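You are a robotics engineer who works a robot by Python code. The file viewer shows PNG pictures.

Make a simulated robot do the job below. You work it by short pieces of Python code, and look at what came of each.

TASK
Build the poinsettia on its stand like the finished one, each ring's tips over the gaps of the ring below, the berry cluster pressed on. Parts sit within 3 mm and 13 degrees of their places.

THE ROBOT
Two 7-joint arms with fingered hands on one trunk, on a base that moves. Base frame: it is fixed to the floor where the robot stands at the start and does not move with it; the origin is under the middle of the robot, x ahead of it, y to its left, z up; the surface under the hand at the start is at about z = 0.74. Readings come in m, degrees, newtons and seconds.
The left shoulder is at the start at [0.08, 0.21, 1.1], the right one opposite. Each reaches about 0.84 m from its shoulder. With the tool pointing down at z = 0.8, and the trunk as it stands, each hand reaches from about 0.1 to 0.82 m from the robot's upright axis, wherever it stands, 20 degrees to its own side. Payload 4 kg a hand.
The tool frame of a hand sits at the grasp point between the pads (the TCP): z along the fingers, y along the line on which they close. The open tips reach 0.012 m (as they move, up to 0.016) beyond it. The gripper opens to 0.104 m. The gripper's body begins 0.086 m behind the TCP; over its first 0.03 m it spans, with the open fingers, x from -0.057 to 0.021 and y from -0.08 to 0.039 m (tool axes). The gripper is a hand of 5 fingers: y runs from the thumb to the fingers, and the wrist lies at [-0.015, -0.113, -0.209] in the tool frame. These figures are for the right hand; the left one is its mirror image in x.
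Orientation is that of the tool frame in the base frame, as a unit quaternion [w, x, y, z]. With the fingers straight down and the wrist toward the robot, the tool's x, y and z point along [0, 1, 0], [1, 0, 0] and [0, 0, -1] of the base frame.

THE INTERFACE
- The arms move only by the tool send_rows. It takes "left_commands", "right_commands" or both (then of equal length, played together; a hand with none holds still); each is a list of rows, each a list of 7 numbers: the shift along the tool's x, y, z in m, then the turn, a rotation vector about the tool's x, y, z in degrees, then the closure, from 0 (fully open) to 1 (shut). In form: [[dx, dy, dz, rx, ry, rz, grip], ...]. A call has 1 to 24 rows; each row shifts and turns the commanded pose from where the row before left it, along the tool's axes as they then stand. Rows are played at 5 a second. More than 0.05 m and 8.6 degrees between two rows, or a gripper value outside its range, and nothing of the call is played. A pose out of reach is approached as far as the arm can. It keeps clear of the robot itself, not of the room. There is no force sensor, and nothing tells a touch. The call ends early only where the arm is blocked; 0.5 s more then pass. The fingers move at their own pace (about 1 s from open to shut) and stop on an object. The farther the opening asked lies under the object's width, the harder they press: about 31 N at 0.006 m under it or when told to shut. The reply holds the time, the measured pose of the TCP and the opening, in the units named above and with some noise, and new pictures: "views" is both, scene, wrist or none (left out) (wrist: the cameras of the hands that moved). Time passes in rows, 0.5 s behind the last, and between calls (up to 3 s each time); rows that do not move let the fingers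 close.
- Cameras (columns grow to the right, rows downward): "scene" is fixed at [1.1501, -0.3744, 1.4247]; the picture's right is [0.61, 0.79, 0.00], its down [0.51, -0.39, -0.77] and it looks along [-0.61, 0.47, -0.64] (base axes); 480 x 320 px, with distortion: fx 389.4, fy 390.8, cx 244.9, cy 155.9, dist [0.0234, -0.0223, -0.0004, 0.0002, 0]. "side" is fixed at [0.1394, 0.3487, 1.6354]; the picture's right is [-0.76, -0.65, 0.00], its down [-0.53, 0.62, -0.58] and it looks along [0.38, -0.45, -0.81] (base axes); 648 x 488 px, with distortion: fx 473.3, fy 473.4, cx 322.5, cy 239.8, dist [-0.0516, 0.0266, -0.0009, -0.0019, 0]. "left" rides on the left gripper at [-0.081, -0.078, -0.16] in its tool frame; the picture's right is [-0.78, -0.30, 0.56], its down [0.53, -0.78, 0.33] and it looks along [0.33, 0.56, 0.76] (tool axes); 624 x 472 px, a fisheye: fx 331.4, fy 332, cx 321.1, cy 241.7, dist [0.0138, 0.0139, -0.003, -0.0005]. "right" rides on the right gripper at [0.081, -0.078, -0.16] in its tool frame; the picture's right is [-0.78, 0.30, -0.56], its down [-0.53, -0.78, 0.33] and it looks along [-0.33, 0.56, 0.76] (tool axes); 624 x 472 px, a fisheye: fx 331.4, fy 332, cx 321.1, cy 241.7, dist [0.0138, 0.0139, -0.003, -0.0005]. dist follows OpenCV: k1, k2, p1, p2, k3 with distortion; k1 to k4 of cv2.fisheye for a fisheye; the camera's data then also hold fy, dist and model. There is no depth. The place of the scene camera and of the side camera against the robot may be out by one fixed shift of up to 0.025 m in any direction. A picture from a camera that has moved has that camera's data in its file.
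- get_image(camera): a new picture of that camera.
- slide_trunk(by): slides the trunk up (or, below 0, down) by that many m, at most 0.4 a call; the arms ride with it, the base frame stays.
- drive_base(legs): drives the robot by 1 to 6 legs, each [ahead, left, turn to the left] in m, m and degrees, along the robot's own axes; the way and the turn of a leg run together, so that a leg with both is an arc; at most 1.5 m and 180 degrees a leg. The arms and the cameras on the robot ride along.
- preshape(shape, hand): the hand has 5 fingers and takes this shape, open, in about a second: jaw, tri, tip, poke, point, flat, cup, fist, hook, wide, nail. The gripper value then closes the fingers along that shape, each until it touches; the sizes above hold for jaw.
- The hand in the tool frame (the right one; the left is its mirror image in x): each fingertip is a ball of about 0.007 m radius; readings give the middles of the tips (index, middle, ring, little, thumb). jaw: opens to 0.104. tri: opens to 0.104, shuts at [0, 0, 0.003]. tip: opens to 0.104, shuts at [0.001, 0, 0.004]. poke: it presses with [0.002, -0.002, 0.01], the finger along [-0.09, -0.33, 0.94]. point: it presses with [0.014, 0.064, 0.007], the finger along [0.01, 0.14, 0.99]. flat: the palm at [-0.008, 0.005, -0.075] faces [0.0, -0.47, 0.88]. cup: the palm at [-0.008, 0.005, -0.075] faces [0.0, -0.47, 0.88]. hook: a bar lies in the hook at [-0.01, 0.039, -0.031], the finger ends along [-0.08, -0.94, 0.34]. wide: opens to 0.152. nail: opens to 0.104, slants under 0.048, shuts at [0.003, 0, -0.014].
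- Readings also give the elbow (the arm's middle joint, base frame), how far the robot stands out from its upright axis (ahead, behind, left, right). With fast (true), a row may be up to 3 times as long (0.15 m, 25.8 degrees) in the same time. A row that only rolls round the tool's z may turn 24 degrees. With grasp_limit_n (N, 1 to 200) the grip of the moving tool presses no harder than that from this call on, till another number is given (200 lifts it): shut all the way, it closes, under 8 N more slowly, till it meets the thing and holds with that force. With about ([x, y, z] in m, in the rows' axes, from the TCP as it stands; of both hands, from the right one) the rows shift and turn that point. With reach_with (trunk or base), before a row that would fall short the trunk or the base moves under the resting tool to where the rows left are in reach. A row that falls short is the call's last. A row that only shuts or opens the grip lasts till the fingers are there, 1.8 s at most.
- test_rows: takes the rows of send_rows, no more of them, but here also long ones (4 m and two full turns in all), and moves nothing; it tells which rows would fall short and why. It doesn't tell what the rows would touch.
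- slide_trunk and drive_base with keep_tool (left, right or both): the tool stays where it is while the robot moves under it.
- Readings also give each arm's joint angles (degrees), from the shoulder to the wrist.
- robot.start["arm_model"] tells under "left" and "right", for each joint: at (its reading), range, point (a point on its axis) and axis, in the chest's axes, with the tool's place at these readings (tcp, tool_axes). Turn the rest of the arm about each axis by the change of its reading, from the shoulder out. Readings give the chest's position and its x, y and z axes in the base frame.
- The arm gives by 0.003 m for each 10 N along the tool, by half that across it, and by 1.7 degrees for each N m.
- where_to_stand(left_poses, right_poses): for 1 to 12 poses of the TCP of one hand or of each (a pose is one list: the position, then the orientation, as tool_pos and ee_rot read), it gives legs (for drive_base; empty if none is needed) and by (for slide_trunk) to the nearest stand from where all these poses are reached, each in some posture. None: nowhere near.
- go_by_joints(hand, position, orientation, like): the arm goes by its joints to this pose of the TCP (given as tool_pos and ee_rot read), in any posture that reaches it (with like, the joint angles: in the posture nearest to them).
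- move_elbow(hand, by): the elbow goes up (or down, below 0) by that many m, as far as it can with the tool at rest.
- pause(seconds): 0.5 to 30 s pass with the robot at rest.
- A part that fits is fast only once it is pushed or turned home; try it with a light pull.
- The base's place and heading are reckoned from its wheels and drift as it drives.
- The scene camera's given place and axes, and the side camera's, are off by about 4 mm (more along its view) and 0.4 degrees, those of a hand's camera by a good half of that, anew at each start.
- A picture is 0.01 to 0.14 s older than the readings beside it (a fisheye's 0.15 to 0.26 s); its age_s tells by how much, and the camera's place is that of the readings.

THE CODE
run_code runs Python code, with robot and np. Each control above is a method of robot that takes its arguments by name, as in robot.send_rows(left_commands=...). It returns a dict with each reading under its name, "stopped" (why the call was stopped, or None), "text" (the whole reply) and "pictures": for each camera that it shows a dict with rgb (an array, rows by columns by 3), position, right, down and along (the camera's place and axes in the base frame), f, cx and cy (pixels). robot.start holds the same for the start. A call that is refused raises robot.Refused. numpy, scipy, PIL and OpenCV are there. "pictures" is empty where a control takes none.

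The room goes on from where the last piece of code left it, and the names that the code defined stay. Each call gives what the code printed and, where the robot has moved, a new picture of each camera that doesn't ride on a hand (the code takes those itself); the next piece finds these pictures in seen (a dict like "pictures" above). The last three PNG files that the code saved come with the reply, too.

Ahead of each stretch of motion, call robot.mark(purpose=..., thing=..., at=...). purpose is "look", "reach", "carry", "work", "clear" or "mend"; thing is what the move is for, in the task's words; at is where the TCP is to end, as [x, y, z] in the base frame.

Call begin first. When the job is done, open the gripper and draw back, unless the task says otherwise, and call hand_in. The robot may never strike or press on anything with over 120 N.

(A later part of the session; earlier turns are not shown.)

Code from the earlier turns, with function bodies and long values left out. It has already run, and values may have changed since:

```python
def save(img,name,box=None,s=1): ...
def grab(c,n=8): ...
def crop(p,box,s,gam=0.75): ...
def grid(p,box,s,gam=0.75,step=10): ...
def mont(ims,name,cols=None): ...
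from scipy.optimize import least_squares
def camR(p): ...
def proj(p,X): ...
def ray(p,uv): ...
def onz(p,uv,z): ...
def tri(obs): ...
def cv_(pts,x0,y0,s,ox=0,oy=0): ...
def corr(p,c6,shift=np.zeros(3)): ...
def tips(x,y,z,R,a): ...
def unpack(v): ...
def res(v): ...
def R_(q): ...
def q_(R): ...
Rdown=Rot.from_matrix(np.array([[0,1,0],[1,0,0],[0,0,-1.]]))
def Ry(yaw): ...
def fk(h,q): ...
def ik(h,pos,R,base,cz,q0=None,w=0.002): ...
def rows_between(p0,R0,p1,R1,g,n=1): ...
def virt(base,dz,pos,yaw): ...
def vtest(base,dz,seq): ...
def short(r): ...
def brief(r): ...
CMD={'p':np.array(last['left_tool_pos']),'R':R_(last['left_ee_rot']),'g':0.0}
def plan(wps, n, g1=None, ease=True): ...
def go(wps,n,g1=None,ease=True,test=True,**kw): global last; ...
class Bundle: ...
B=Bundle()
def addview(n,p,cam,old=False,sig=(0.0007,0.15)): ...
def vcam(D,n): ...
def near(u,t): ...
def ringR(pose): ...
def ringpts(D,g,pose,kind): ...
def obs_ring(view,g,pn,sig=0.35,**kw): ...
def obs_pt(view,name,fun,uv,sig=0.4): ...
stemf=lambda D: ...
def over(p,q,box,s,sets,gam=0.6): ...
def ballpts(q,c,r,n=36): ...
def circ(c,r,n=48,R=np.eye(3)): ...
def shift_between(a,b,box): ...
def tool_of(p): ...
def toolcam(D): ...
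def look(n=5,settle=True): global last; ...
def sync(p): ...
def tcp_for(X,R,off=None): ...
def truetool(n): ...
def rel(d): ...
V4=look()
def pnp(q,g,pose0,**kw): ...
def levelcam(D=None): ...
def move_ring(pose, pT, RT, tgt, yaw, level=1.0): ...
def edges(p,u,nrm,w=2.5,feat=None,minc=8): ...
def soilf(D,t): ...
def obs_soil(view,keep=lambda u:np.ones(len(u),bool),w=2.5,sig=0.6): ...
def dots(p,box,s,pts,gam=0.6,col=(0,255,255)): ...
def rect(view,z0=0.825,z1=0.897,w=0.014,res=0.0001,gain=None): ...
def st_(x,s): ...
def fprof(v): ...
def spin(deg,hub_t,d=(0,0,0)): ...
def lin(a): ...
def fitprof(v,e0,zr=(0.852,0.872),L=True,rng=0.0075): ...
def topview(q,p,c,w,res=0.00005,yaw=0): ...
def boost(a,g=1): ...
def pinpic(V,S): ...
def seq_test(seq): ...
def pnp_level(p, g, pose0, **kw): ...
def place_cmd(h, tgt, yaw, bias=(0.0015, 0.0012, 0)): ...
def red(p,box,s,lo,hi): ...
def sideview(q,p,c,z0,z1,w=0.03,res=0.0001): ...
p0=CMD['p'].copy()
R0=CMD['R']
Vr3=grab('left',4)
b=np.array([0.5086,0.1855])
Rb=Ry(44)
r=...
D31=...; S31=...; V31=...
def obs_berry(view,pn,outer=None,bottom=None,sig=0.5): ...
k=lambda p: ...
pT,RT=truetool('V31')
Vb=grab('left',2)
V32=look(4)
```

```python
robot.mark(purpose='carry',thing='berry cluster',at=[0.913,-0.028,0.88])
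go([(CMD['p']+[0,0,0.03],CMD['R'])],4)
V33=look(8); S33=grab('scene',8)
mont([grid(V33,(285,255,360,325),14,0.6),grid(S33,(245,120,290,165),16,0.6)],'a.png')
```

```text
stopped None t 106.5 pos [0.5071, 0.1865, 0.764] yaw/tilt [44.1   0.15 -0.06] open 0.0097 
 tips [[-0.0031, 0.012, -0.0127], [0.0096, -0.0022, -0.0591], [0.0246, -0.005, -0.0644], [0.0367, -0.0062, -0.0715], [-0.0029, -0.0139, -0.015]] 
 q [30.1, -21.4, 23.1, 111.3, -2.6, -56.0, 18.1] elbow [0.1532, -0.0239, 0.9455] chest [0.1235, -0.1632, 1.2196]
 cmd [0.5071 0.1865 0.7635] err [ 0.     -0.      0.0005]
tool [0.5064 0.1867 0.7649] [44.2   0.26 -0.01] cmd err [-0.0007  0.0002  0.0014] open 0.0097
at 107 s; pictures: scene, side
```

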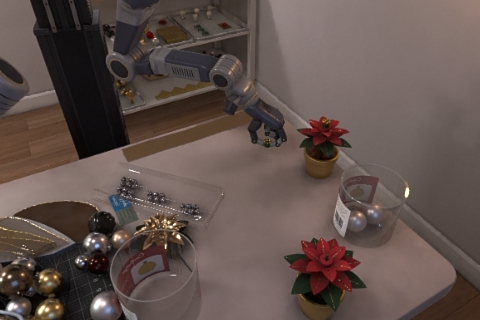

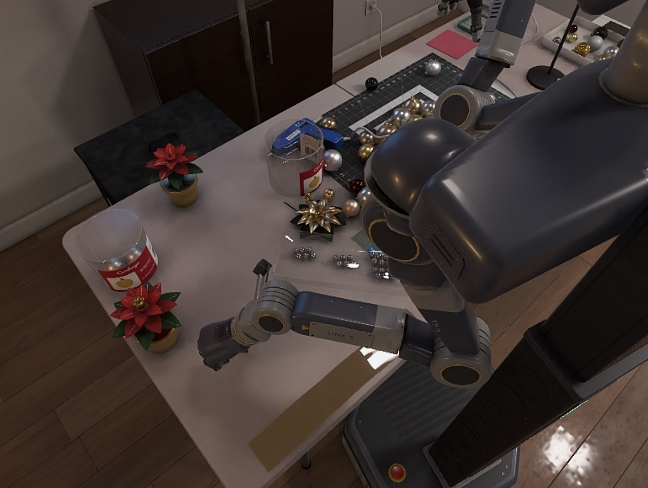

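View /workdir/runs/start0/a.png

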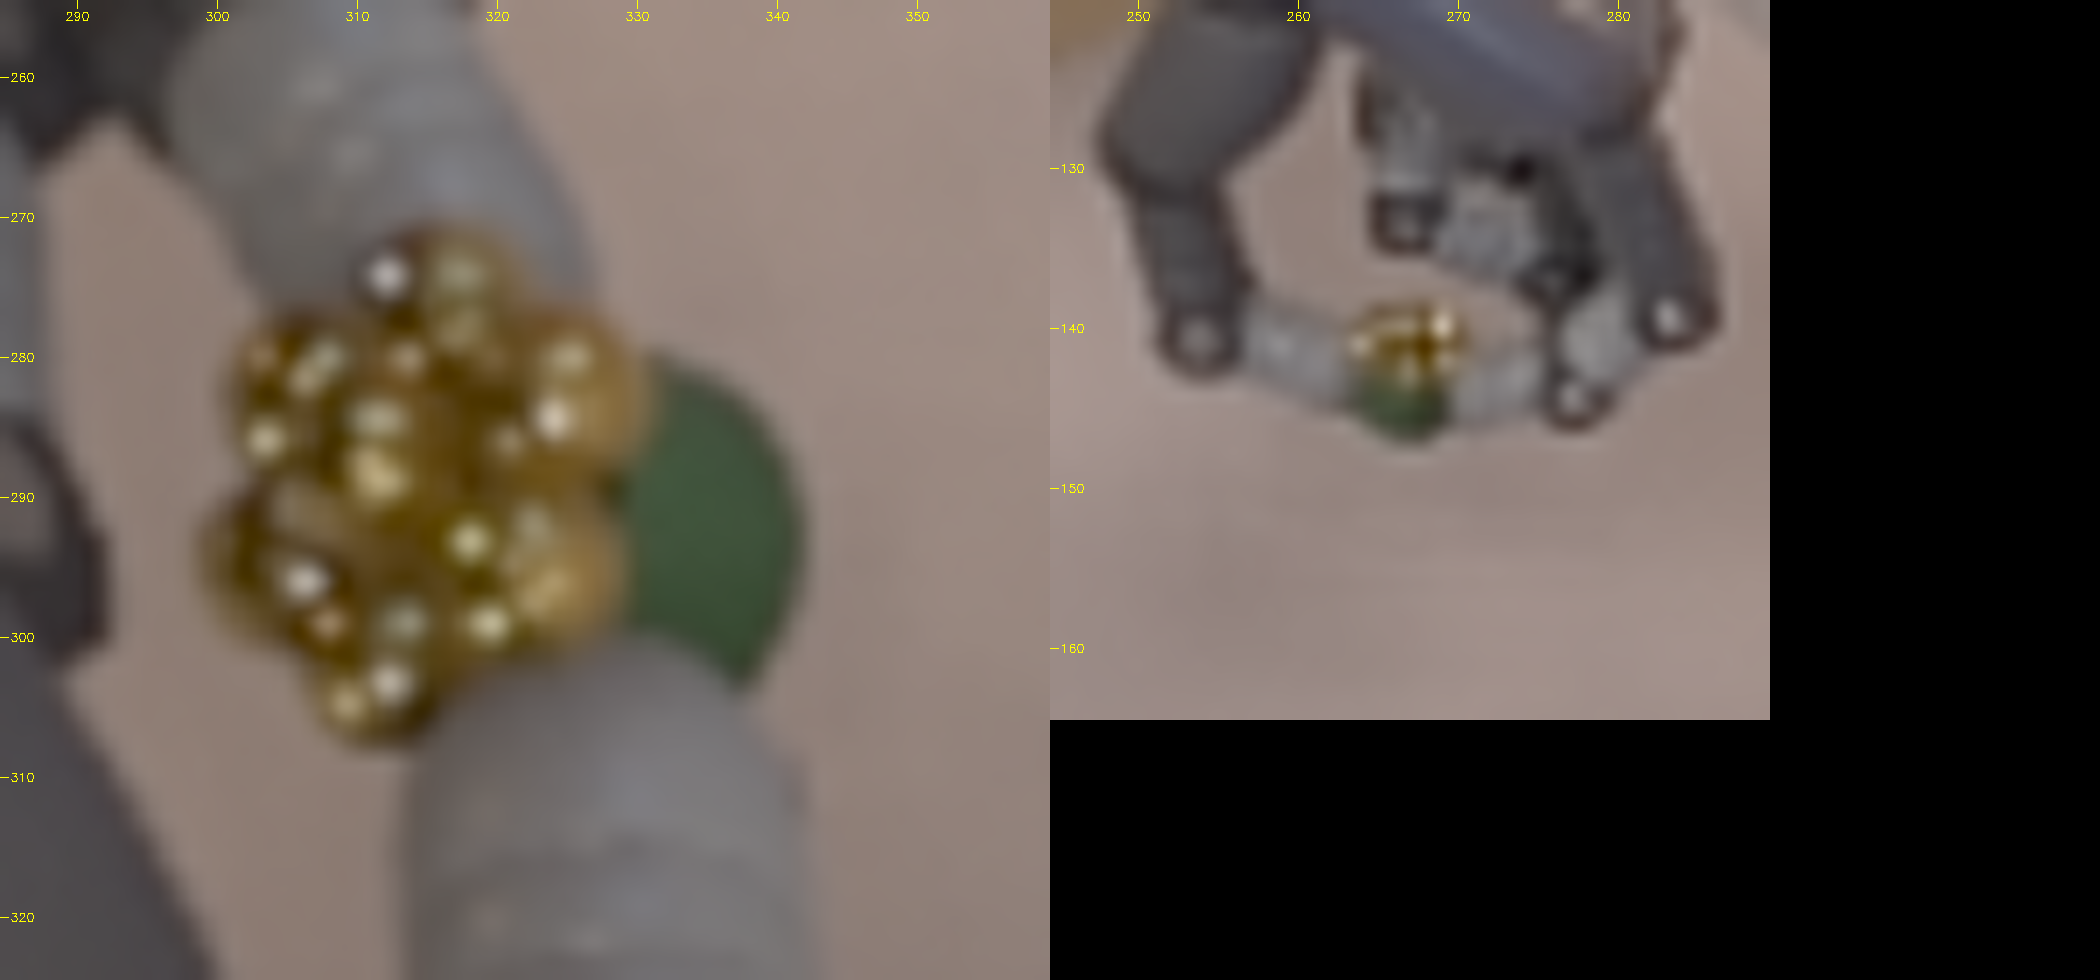

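```python
lc=levelcam()
def berry_res(q,pose,outer,bottom):
    rb,hb,r0=B.par['g_B']; Rr=ringR(pose); r=[near(proj(q,tips(0,0,hb,rb,0)@Rr.T+pose[:3]),outer).ravel()/0.5]
    n=Rr[:,2]; d=ray(q,bottom); X=q['position']+d*(((pose[:3]-q['position'])@n)/(d@n))[:,None]
    r.append((np.linalg.norm(X-pose[:3],axis=1)-r0)*q['f']/np.linalg.norm(pose[:3]-q['position'])/0.4); return np.concatenate(r)
def berry_pnp(outer,bottom,z0=0.0045):
    o=least_squares(lambda v:np.r_[berry_res(lc,v,outer,bottom),(v[2]-z0)/0.0005],[0,-0.002,z0,28,0,0],x_scale='jac')
    print(o.x[:3],'yaw %.1f'%o.x[3],'tilt',np.degrees(o.x[4:]).round(1),'rms %.2f'%np.sqrt(np.mean(o.fun**2))); return o.x
k=lambda p:cv_(p,280,230,7)
hb0=berry_pnp(k([(266,338),(333,381),(324,478),(250,524),(188,476),(197,388)]),k([(390,370),(425,398),(442,450),(430,512),(395,550),(350,561),(310,552)]))
k=lambda p:cv_(p,285,255,14)
hb1=berry_pnp(k([(448,312),(570,395),(540,570),(385,672),(285,560),(308,392)]),k([(680,362),(745,410),(795,490),(806,550),(790,625),(755,680)]))
```

```text
[-0.0003 -0.0031  0.0046] yaw 32.1 tilt [ 0.8 -2. ] rms 0.37
[ 0.0005 -0.003   0.0046] yaw 28.9 tilt [-1.5  1.1] rms 0.90
at 107 s; pictures: none, as the robot has not moved
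```

```python
hb=hb1.copy(); hb[4:]=np.radians([-1.9,2.1])
pin=B.par['pin']
p1,R1=place_cmd(hb,[pin[0],pin[1],0.8975],27,bias=(0.0008,0.0022,0)); print(p1,(R1*Rdown.inv()).as_euler('zyx',degrees=True))
go([((0.525,0.135,0.825),Ry(40)),((0.68,0.015,0.895),Ry(20)),(p1+[-0.04,0.003,0.008],R1),(p1,R1)],20)
V34=look(8); S34=grab('scene',12)
mont([grid(V34,(270,190,480,420),5,0.6)],'a.png')
mont([grid(V34,(285,255,360,325),12,0.6),grid(S34,(305,228,350,278),18,0.6)],'b.png')
```

```text
[ 0.9098 -0.0293  0.893 ] [-1.8188 -2.16    1.832 ]
stopped None t 111.5 pos [0.9121, -0.0264, 0.8912] yaw/tilt [-1.43 -1.88  1.68] open 0.0098 
 tips [[-0.0031, 0.012, -0.0127], [0.0096, -0.0022, -0.0591], [0.0246, -0.005, -0.0644], [0.0367, -0.0062, -0.0715], [-0.0021, -0.0139, -0.0151]] 
 q [19.7, 52.0, 2.6, 49.7, -3.0, -62.7, -1.1] elbow [0.4999, -0.0106, 1.018] chest [0.1249, -0.1649, 1.2185]
 cmd [ 0.9098 -0.0293  0.893 ] err [ 0.0023  0.0029 -0.0018]
tool [ 0.9116 -0.0276  0.8923] [-1.51 -1.87  1.55] cmd err [ 0.0017  0.0017 -0.0007] open 0.0098
at 112 s; pictures: scene, side, a.png, b.png
```

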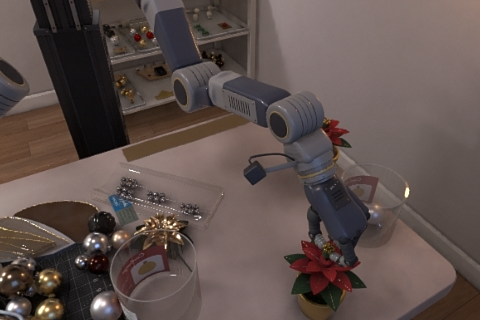

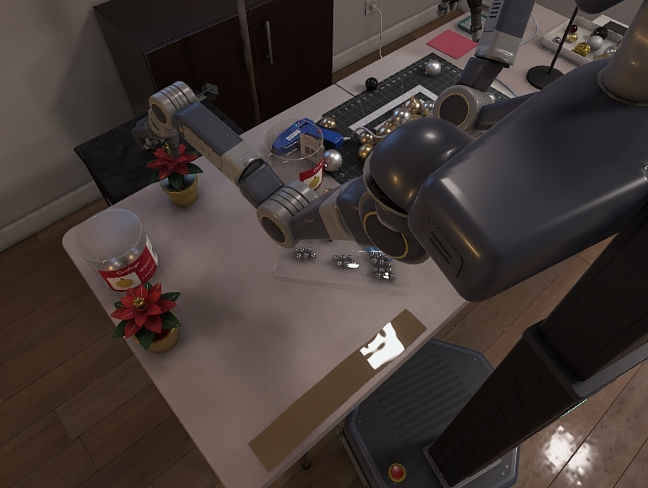

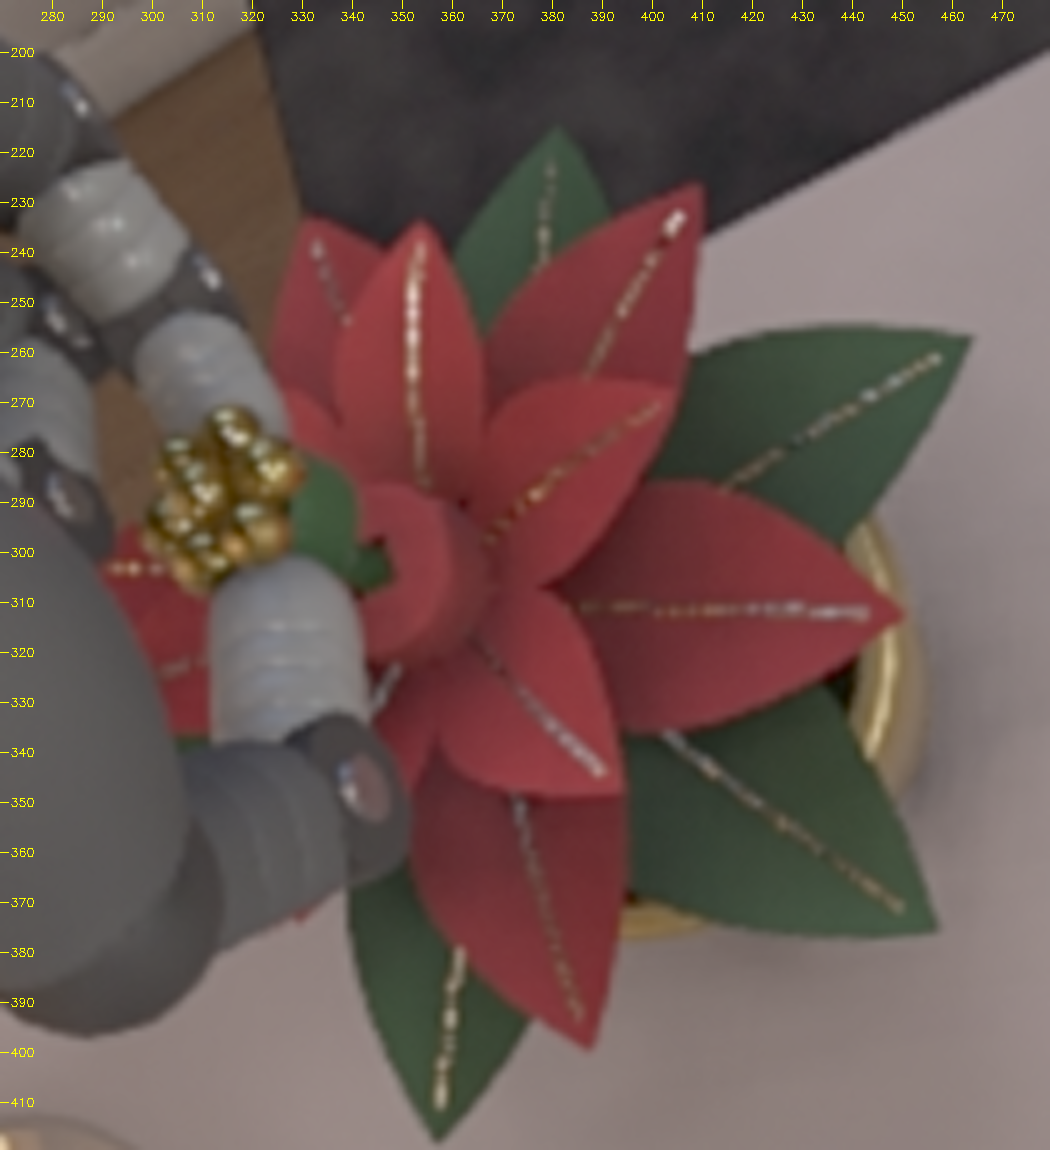

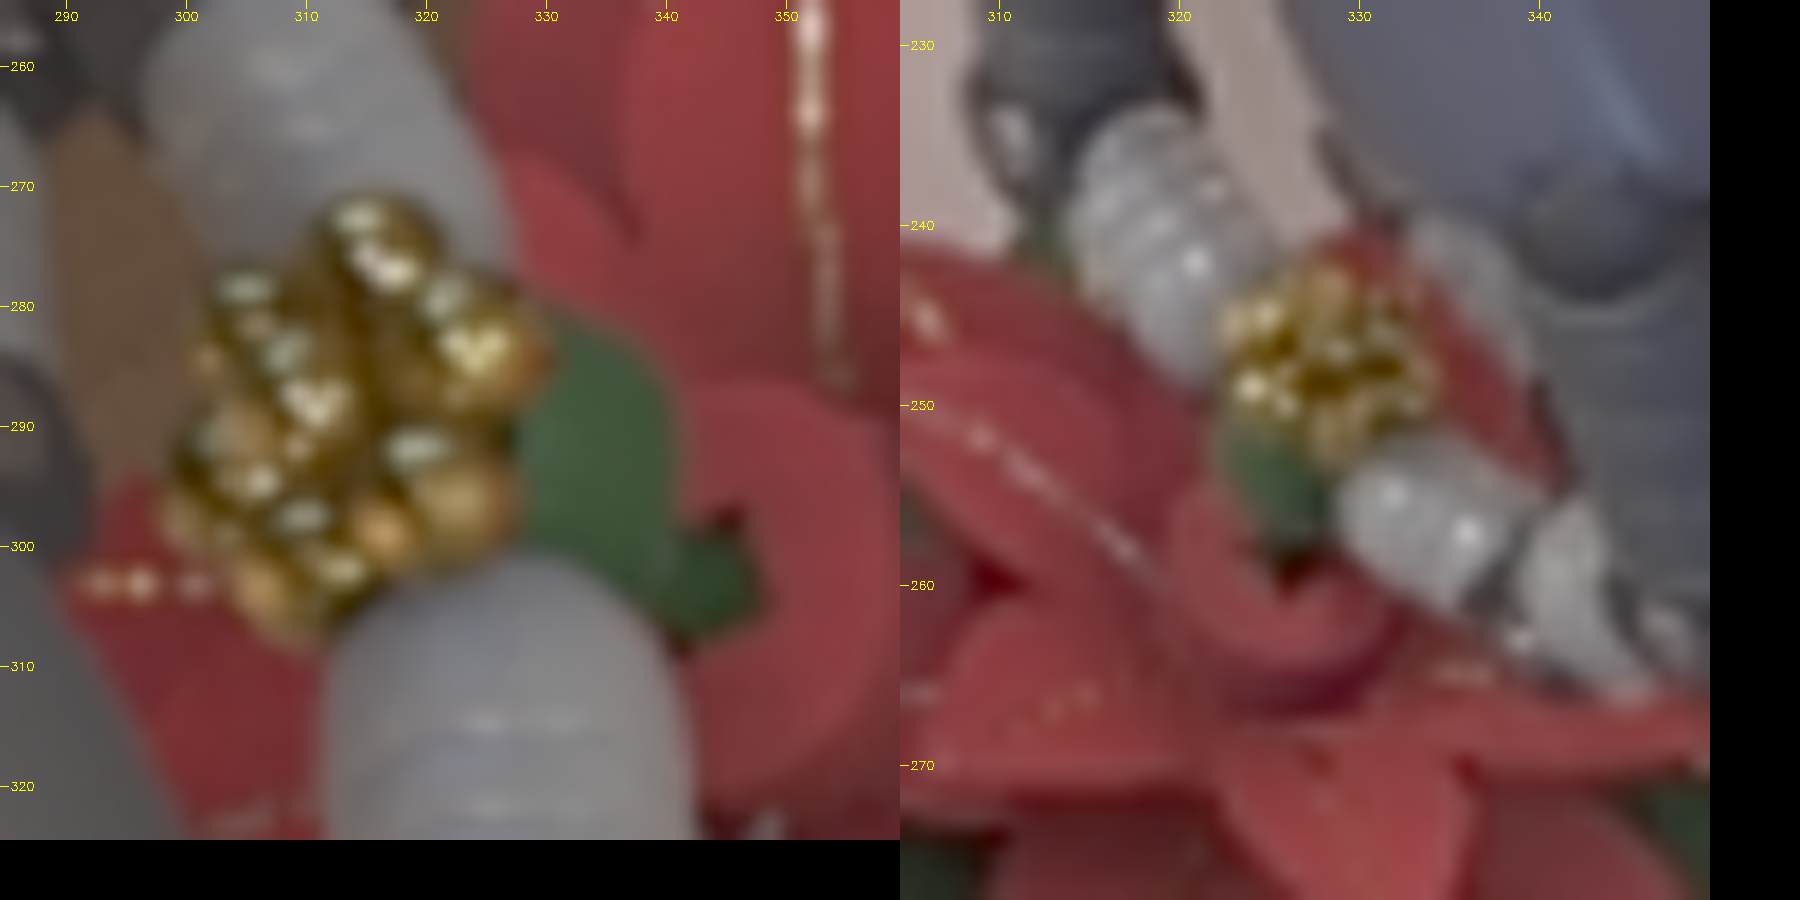

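```python
addview('V34',V34,'left',sig=(0.0009,0.15)); addview('S34',S34,'scene',True)
B.add('b34',[0.911,-0.03,0.897,27,0,0],[1,1,1,100,0.05,0.05])
k=lambda p:cv_(p,285,255,12)
obs_berry('V34','b34',k([(375,265),(483,343),(450,503),(305,590),(228,485),(262,338)]),k([(585,315),(640,355),(675,410),(683,470),(675,530)]))
k=lambda p:cv_(p,305,228,18,900)
obs_pt('S34','top',lambda D:D['b34'][:3]+ringR(D['b34'])[:,2]*D['g_B'][1],k([(1330,357)]),0.3)
obs_berry('S34','b34',None,k([(1212,460),(1235,508)]))
B.fs.append(('b34z',lambda D:np.array([((D['b34'][:3]-vcam(D,'V34')['position'])@camR(vcam(D,'V34'))[2]-(hb1[:3]-lc['position'])@camR(lc)[2])/0.0007])))
k=lambda p:cv_(p,270,190,5)
obs_ring('V34','G','s4_G',tips=k([(558,123),(975,335),(941,932),(438,1146)]))
obs_ring('V34','M','s4_M',tips=k([(306,213),(702,181),(908,616),(593,1053)]))
obs_ring('V34','S','s4_S',tips=k([(422,217),(676,388),(622,794)]),circ=k([(385,483),(430,505),(450,560),(435,620),(390,657)]))
B.solve(['b34','v_V34','s4_G','s4_M','s4_S','v_Vr3','pin'],quiet=True); B.show('b34','pin','s4_S','s4_M','s4_G','v_V34')
print({k:round(float(np.sqrt(np.mean(np.square(g(B.par))))),1) for k,g in B.fs[-7:]})
print('offset',B.par['b34'][:3]-B.par['pin'],'tilt',np.degrees(B.par['b34'][4:]))
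bp=B.par['b34']; pn_=B.par['pin']
sets=[(circ(bp[:3],0.008,32,ringR(bp)),(0,255,255)),(tips(0,0,0.0146,0.0072,0)@ringR(bp).T+bp[:3],(0,0,255)),([bp[:3]],(0,255,255)),(circ(B.par['s4_S'][:3],0.011),(255,255,0)),([[pn_[0],pn_[1],z] for z in np.arange(0.882,0.899,0.002)],(255,255,255))]
mont([over(V34,vcam(B.par,'V34'),(285,255,365,330),11,sets),over(S34,vcam(B.par,'S34'),(310,233,345,273),20,sets)],'a.png')
```

```text
b34 [ 0.9121 -0.0312  0.8986 25.3005 -0.0129 -0.0153] +- [0.0004 0.0004 0.0007 1.1193 0.0151 0.0176]
pin [ 0.9108 -0.0301  0.8897] +- [0.0004 0.0004 0.0008]
s4_S [ 0.9105 -0.0303  0.8828 25.3845 -0.0195 -0.0026] +- [0.0003 0.0004 0.0006 0.1896 0.0082 0.0071]
s4_M [ 0.9111 -0.0302  0.8694 -3.5676  0.0039 -0.0109] +- [0.0003 0.0004 0.0006 0.1266 0.0053 0.0043]
s4_G [ 0.911  -0.0301  0.8549 27.9797 -0.0055 -0.0053] +- [0.0003 0.0004 0.0006 0.1194 0.0053 0.0047]
v_V34 [0.0011 0.     0.0002 0.0019 0.0002 0.0021] +- [0.0003 0.0004 0.0006 0.0024 0.0022 0.0019]
{'V34:b34': 1.1, 'S34:top': 1.4, 'S34:b34': 0.6, 'b34z': 2.7, 'V34:s4_G': 0.4, 'V34:s4_M': 0.7, 'V34:s4_S': 1.3}
offset [ 0.0012 -0.0012  0.009 ] tilt [-0.7397 -0.877 ]
at 112 s; pictures: a.png
```

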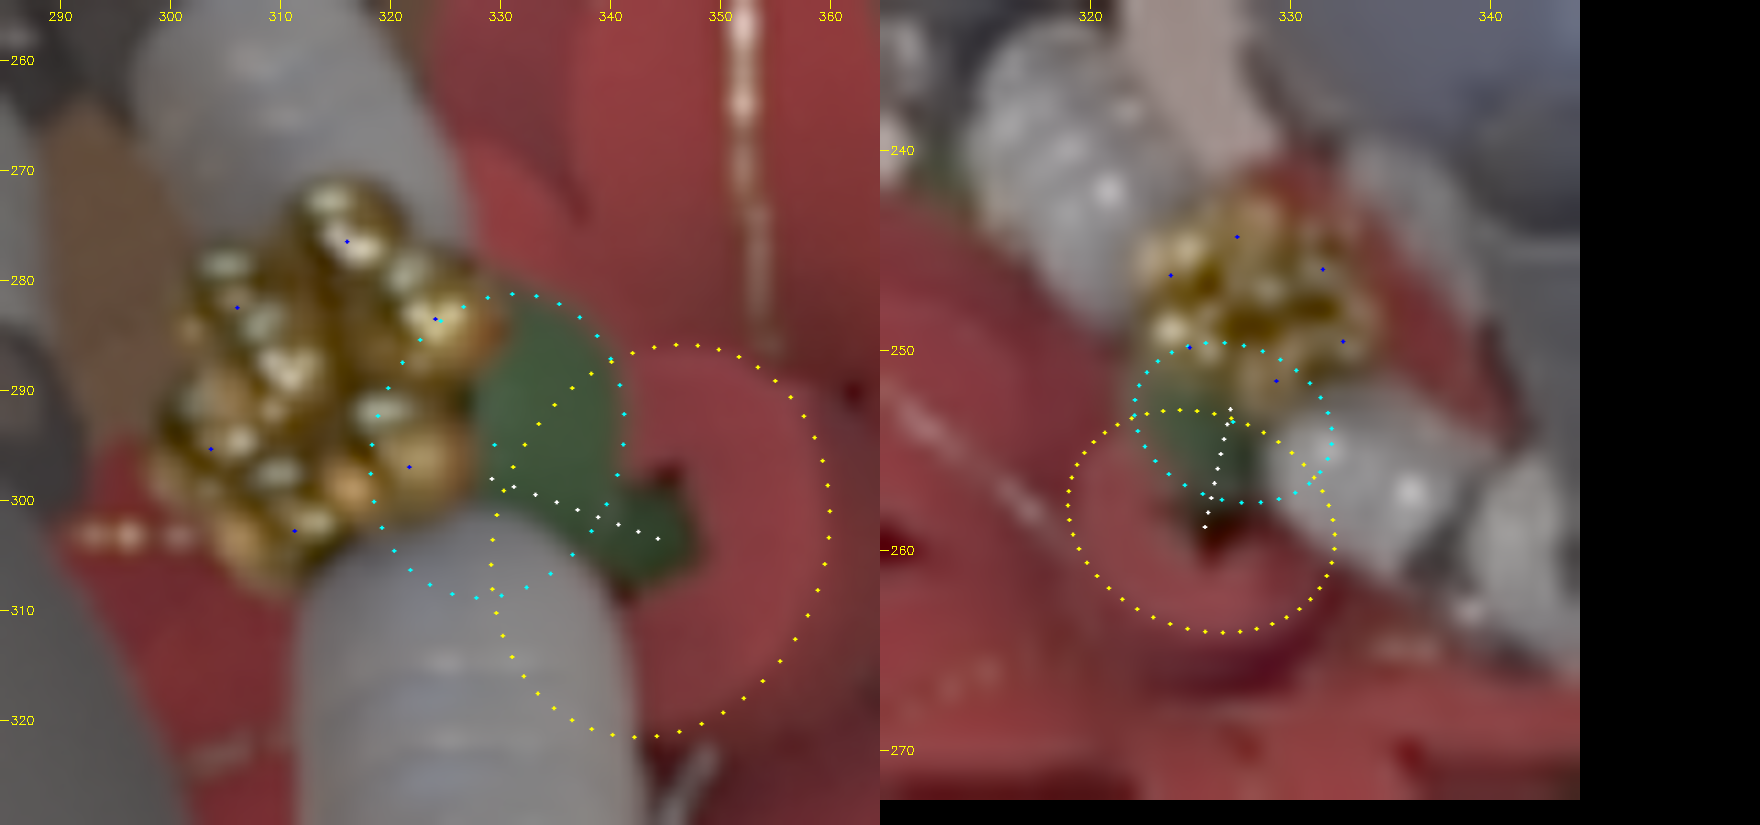

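```python
go([(CMD['p']+[-0.0012,0.0012,-0.003],CMD['R']),(CMD['p']+[-0.0012,0.0012,-0.0105],CMD['R'])],5)
V35=look(6); S35=grab('scene',10)
print('flower shift',shift_between(S34['rgbf'],S35['rgbf'],(290,280,352,312)),'berry in hand',shift_between(V34['rgbf'],V35['rgbf'],(300,272,330,305)))
mont([grid(V35,(285,255,365,330),11,0.6),grid(S35,(305,230,350,278),17,0.6)],'a.png')
```

```text
stopped None t 114.0 pos [0.9088, -0.0262, 0.8808] yaw/tilt [-1.43 -1.88  1.68] open 0.0102 
 tips [[-0.0031, 0.012, -0.0127], [0.0096, -0.0022, -0.0591], [0.0246, -0.005, -0.0644], [0.0367, -0.0062, -0.0715], [-0.0021, -0.0139, -0.0151]] 
 q [19.7, 50.9, 2.6, 49.9, -3.0, -61.7, -1.0] elbow [0.4975, -0.0102, 1.0126] chest [0.1251, -0.1647, 1.2185]
 cmd [ 0.9086 -0.0281  0.8825] err [ 0.0002  0.0019 -0.0017]
tool [ 0.9084 -0.0273  0.883 ] [-1.33 -1.79  1.49] cmd err [-0.0002  0.0008  0.0005] open 0.0105
flower shift [-0.2912 -0.113 ] berry in hand [-0.6124  0.0331]
at 115 s; pictures: scene, side, a.png
```

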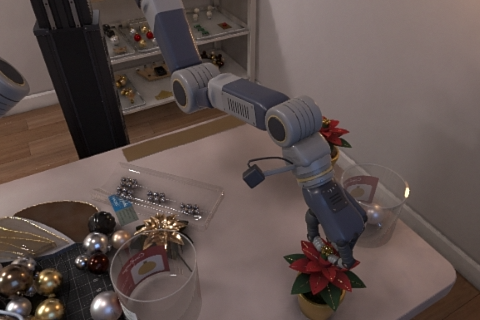

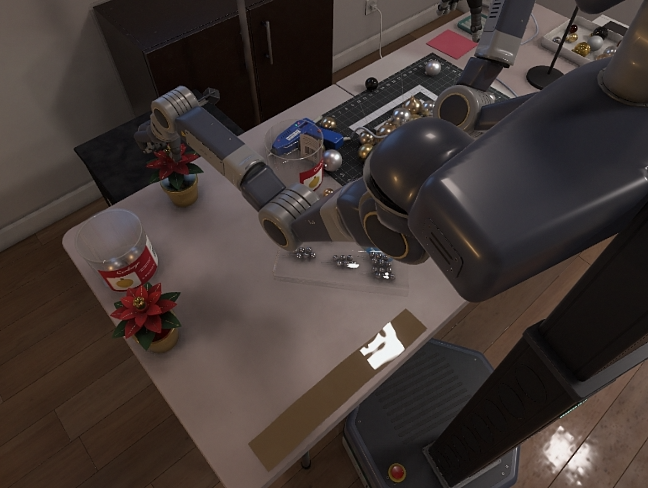

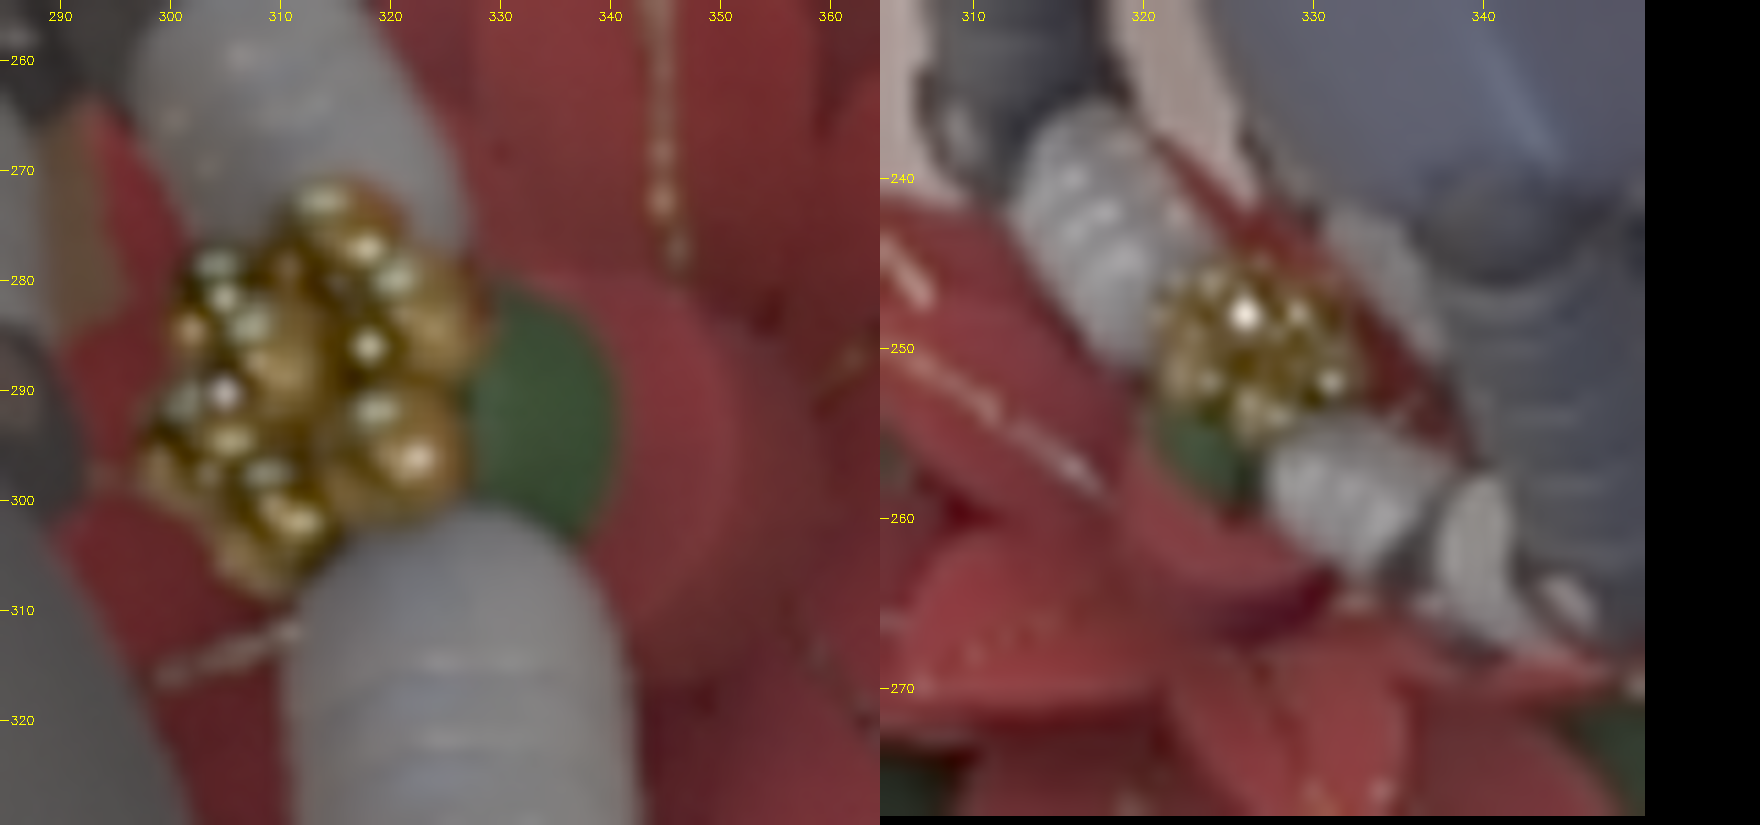

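```python
robot.mark(purpose='work',thing='berry cluster',at=[0.910,-0.027,0.877])
go([(CMD['p']+[0.0001,0.0002,-0.010],CMD['R'])],6,grasp_limit_n=12)
V36=look(6); S36=grab('scene',10)
print('flower shift',shift_between(S34['rgbf'],S36['rgbf'],(290,280,352,312)),'berry in hand',shift_between(V34['rgbf'],V36['rgbf'],(300,272,330,305)))
mont([grid(V36,(285,255,365,330),11,0.6),grid(S36,(305,230,350,278),17,0.6)],'a.png')
```

```text
stopped None t 116.2 pos [0.9113, -0.0275, 0.8747] yaw/tilt [-1.43 -2.21  1.51] open 0.0108 
 tips [[-0.0031, 0.0112, -0.0146], [0.0096, -0.0022, -0.0591], [0.0246, -0.005, -0.0644], [0.0367, -0.0062, -0.0715], [-0.0021, -0.0139, -0.0151]] 
 q [19.7, 50.6, 2.6, 48.8, -3.0, -60.1, -1.1] elbow [0.4965, -0.0095, 1.0149] chest [0.1247, -0.1649, 1.2185]
 cmd [ 0.9087 -0.0279  0.8725] err [0.0026 0.0004 0.0022]
tool [ 0.9112 -0.026   0.8763] [-1.25 -2.11  1.53] cmd err [0.0025 0.0019 0.0038] open 0.0108
flower shift [-0.6386 -0.5178] berry in hand [-0.4063  0.4454]
at 117 s; pictures: scene, side, a.png
```

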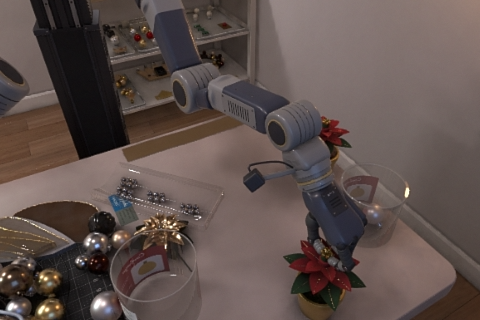

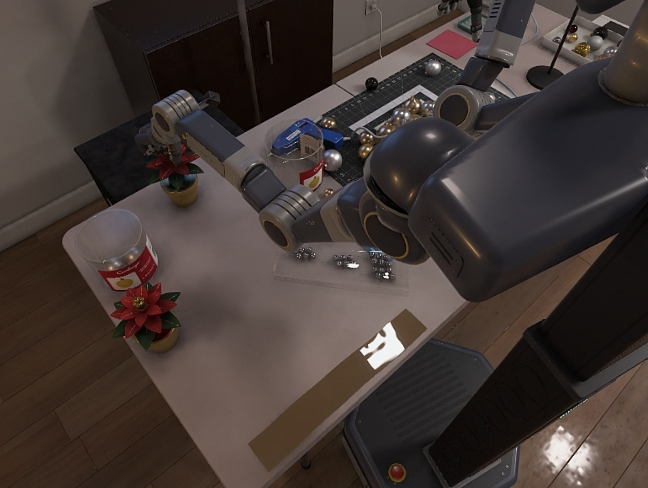

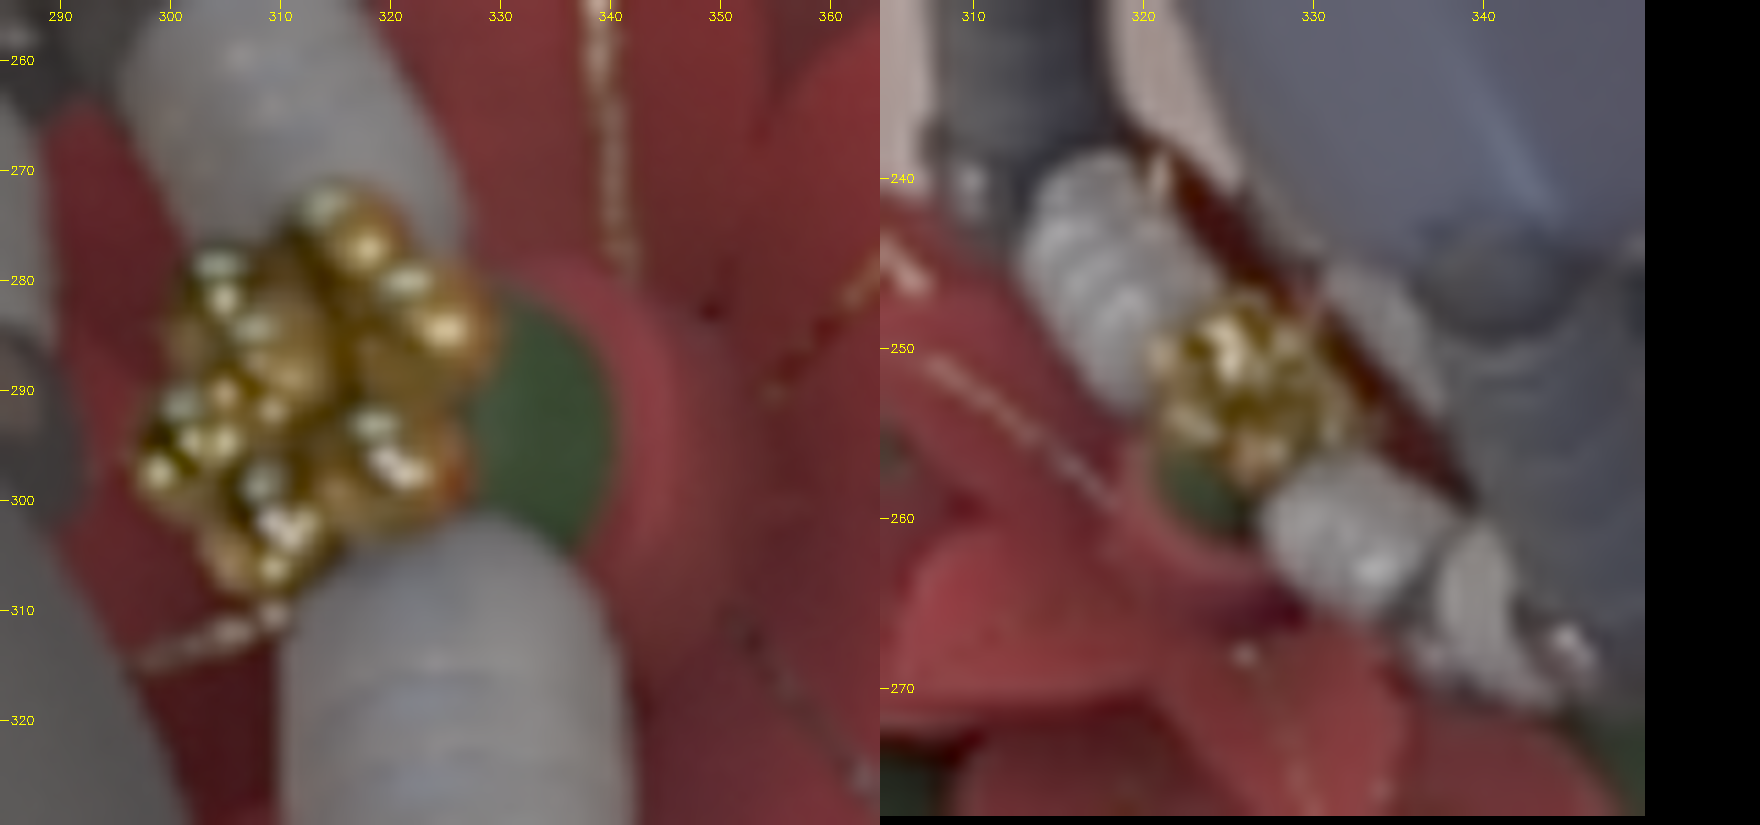

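```python
go([(CMD['p']+[-0.0005,0.0,-0.0055],CMD['R'])],3,grasp_limit_n=16)
V37=look(6); S37=grab('scene',10)
print('flower shift',shift_between(S34['rgbf'],S37['rgbf'],(290,280,352,312)),'berry in hand',shift_between(V34['rgbf'],V37['rgbf'],(300,272,330,305)))
mont([grid(V37,(285,255,365,330),11,0.6),grid(S37,(305,230,350,278),17,0.6)],'a.png')
```

```text
stopped None t 117.6 pos [0.9108, -0.0266, 0.8734] yaw/tilt [-1.5  -2.62  1.75] open 0.011 
 tips [[-0.0059, 0.0107, -0.0137], [0.0096, -0.0022, -0.0591], [0.0246, -0.005, -0.0644], [0.0367, -0.0062, -0.0715], [-0.003, -0.0142, -0.0168]] 
 q [19.8, 50.1, 2.6, 49.0, -2.9, -59.4, -1.3] elbow [0.4906, -0.0104, 1.0096] chest [0.1239, -0.1643, 1.221]
 cmd [ 0.9082 -0.0279  0.867 ] err [0.0026 0.0013 0.0064]
tool [ 0.9102 -0.0264  0.873 ] [-1.52 -2.61  1.69] cmd err [0.002  0.0014 0.006 ] open 0.0109
flower shift [-2.0465 -0.6283] berry in hand [ 0.1186 -1.2906]
at 118 s; pictures: scene, side, a.png
```

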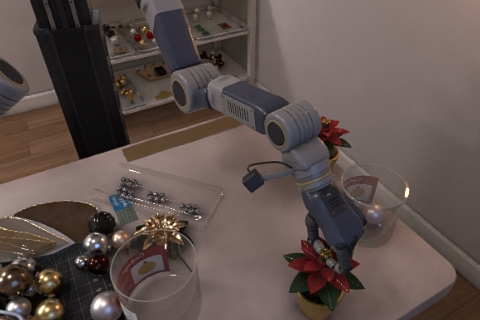

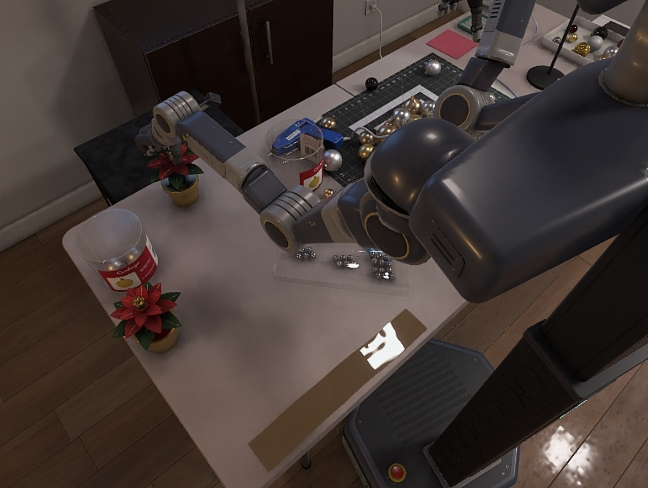

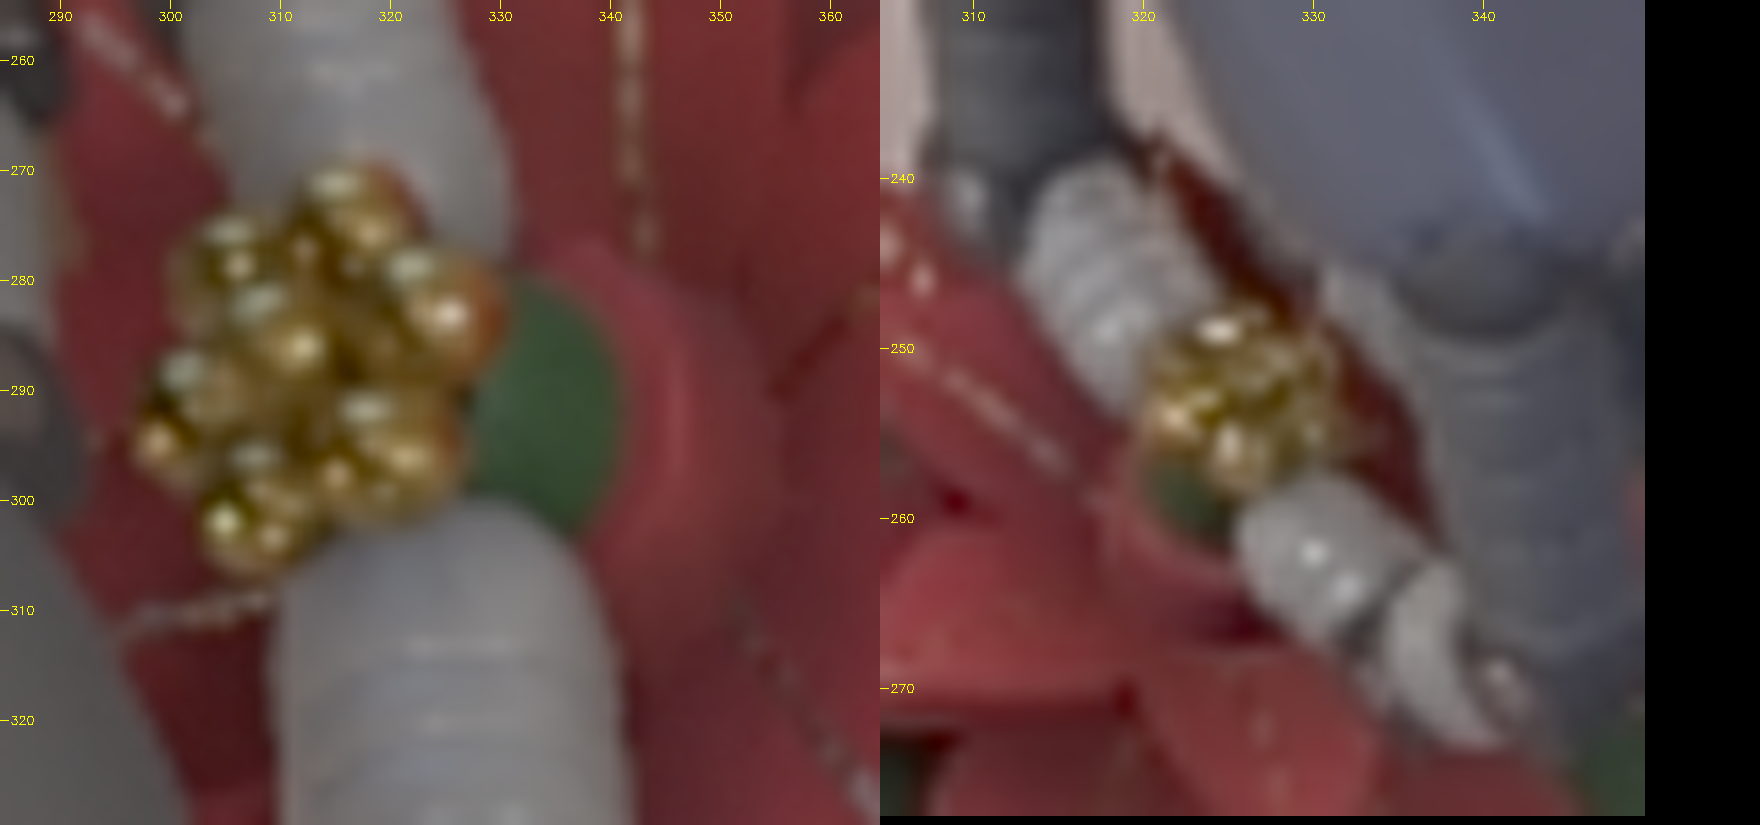

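```python
go([(CMD['p']+[0.0008,0.0,0.0125],CMD['R'])],5,grasp_limit_n=9)
V38=look(8); S38=grab('scene',10)
for nm,S in [('S36',S36),('S37',S37),('S38',S38)]: print(nm,'pot foot',shift_between(S34['rgbf'],S['rgbf'],(295,306,330,320)),'leaves',shift_between(S34['rgbf'],S['rgbf'],(288,275,352,300)))
mont([grid(V38,(285,255,365,330),11,0.6),grid(S38,(305,230,350,278),17,0.6)],'a.png')
mont([grid(S34,(275,225,380,320),8,0.6),grid(S38,(275,225,380,320),8,0.6)],'b.png')
```

```text
stopped None t 119.5 pos [0.9094, -0.0262, 0.8762] yaw/tilt [-1.76 -1.73  1.84] open 0.0092 
 tips [[-0.0039, 0.0118, -0.0131], [0.0096, -0.0022, -0.0591], [0.0246, -0.005, -0.0644], [0.0367, -0.0062, -0.0715], [-0.0042, -0.0158, -0.0144]] 
 q [19.8, 50.5, 2.6, 49.4, -2.9, -60.9, -1.7] elbow [0.4939, -0.0094, 1.011] chest [0.1263, -0.1654, 1.2195]
 cmd [ 0.909  -0.0279  0.8795] err [ 0.0004  0.0017 -0.0033]
tool [ 0.9104 -0.0256  0.8767] [-1.73 -1.92  1.79] cmd err [ 0.0014  0.0023 -0.0028] open 0.0092
S36 pot foot [0.1007 1.3877] leaves [-0.5999 -0.4732]
S37 pot foot [0.0476 1.3721] leaves [-2.0463 -0.6075]
S38 pot foot [-0.2258 -0.4925] leaves [-0.2379 -0.5454]
at 120 s; pictures: scene, side, a.png, b.png
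```

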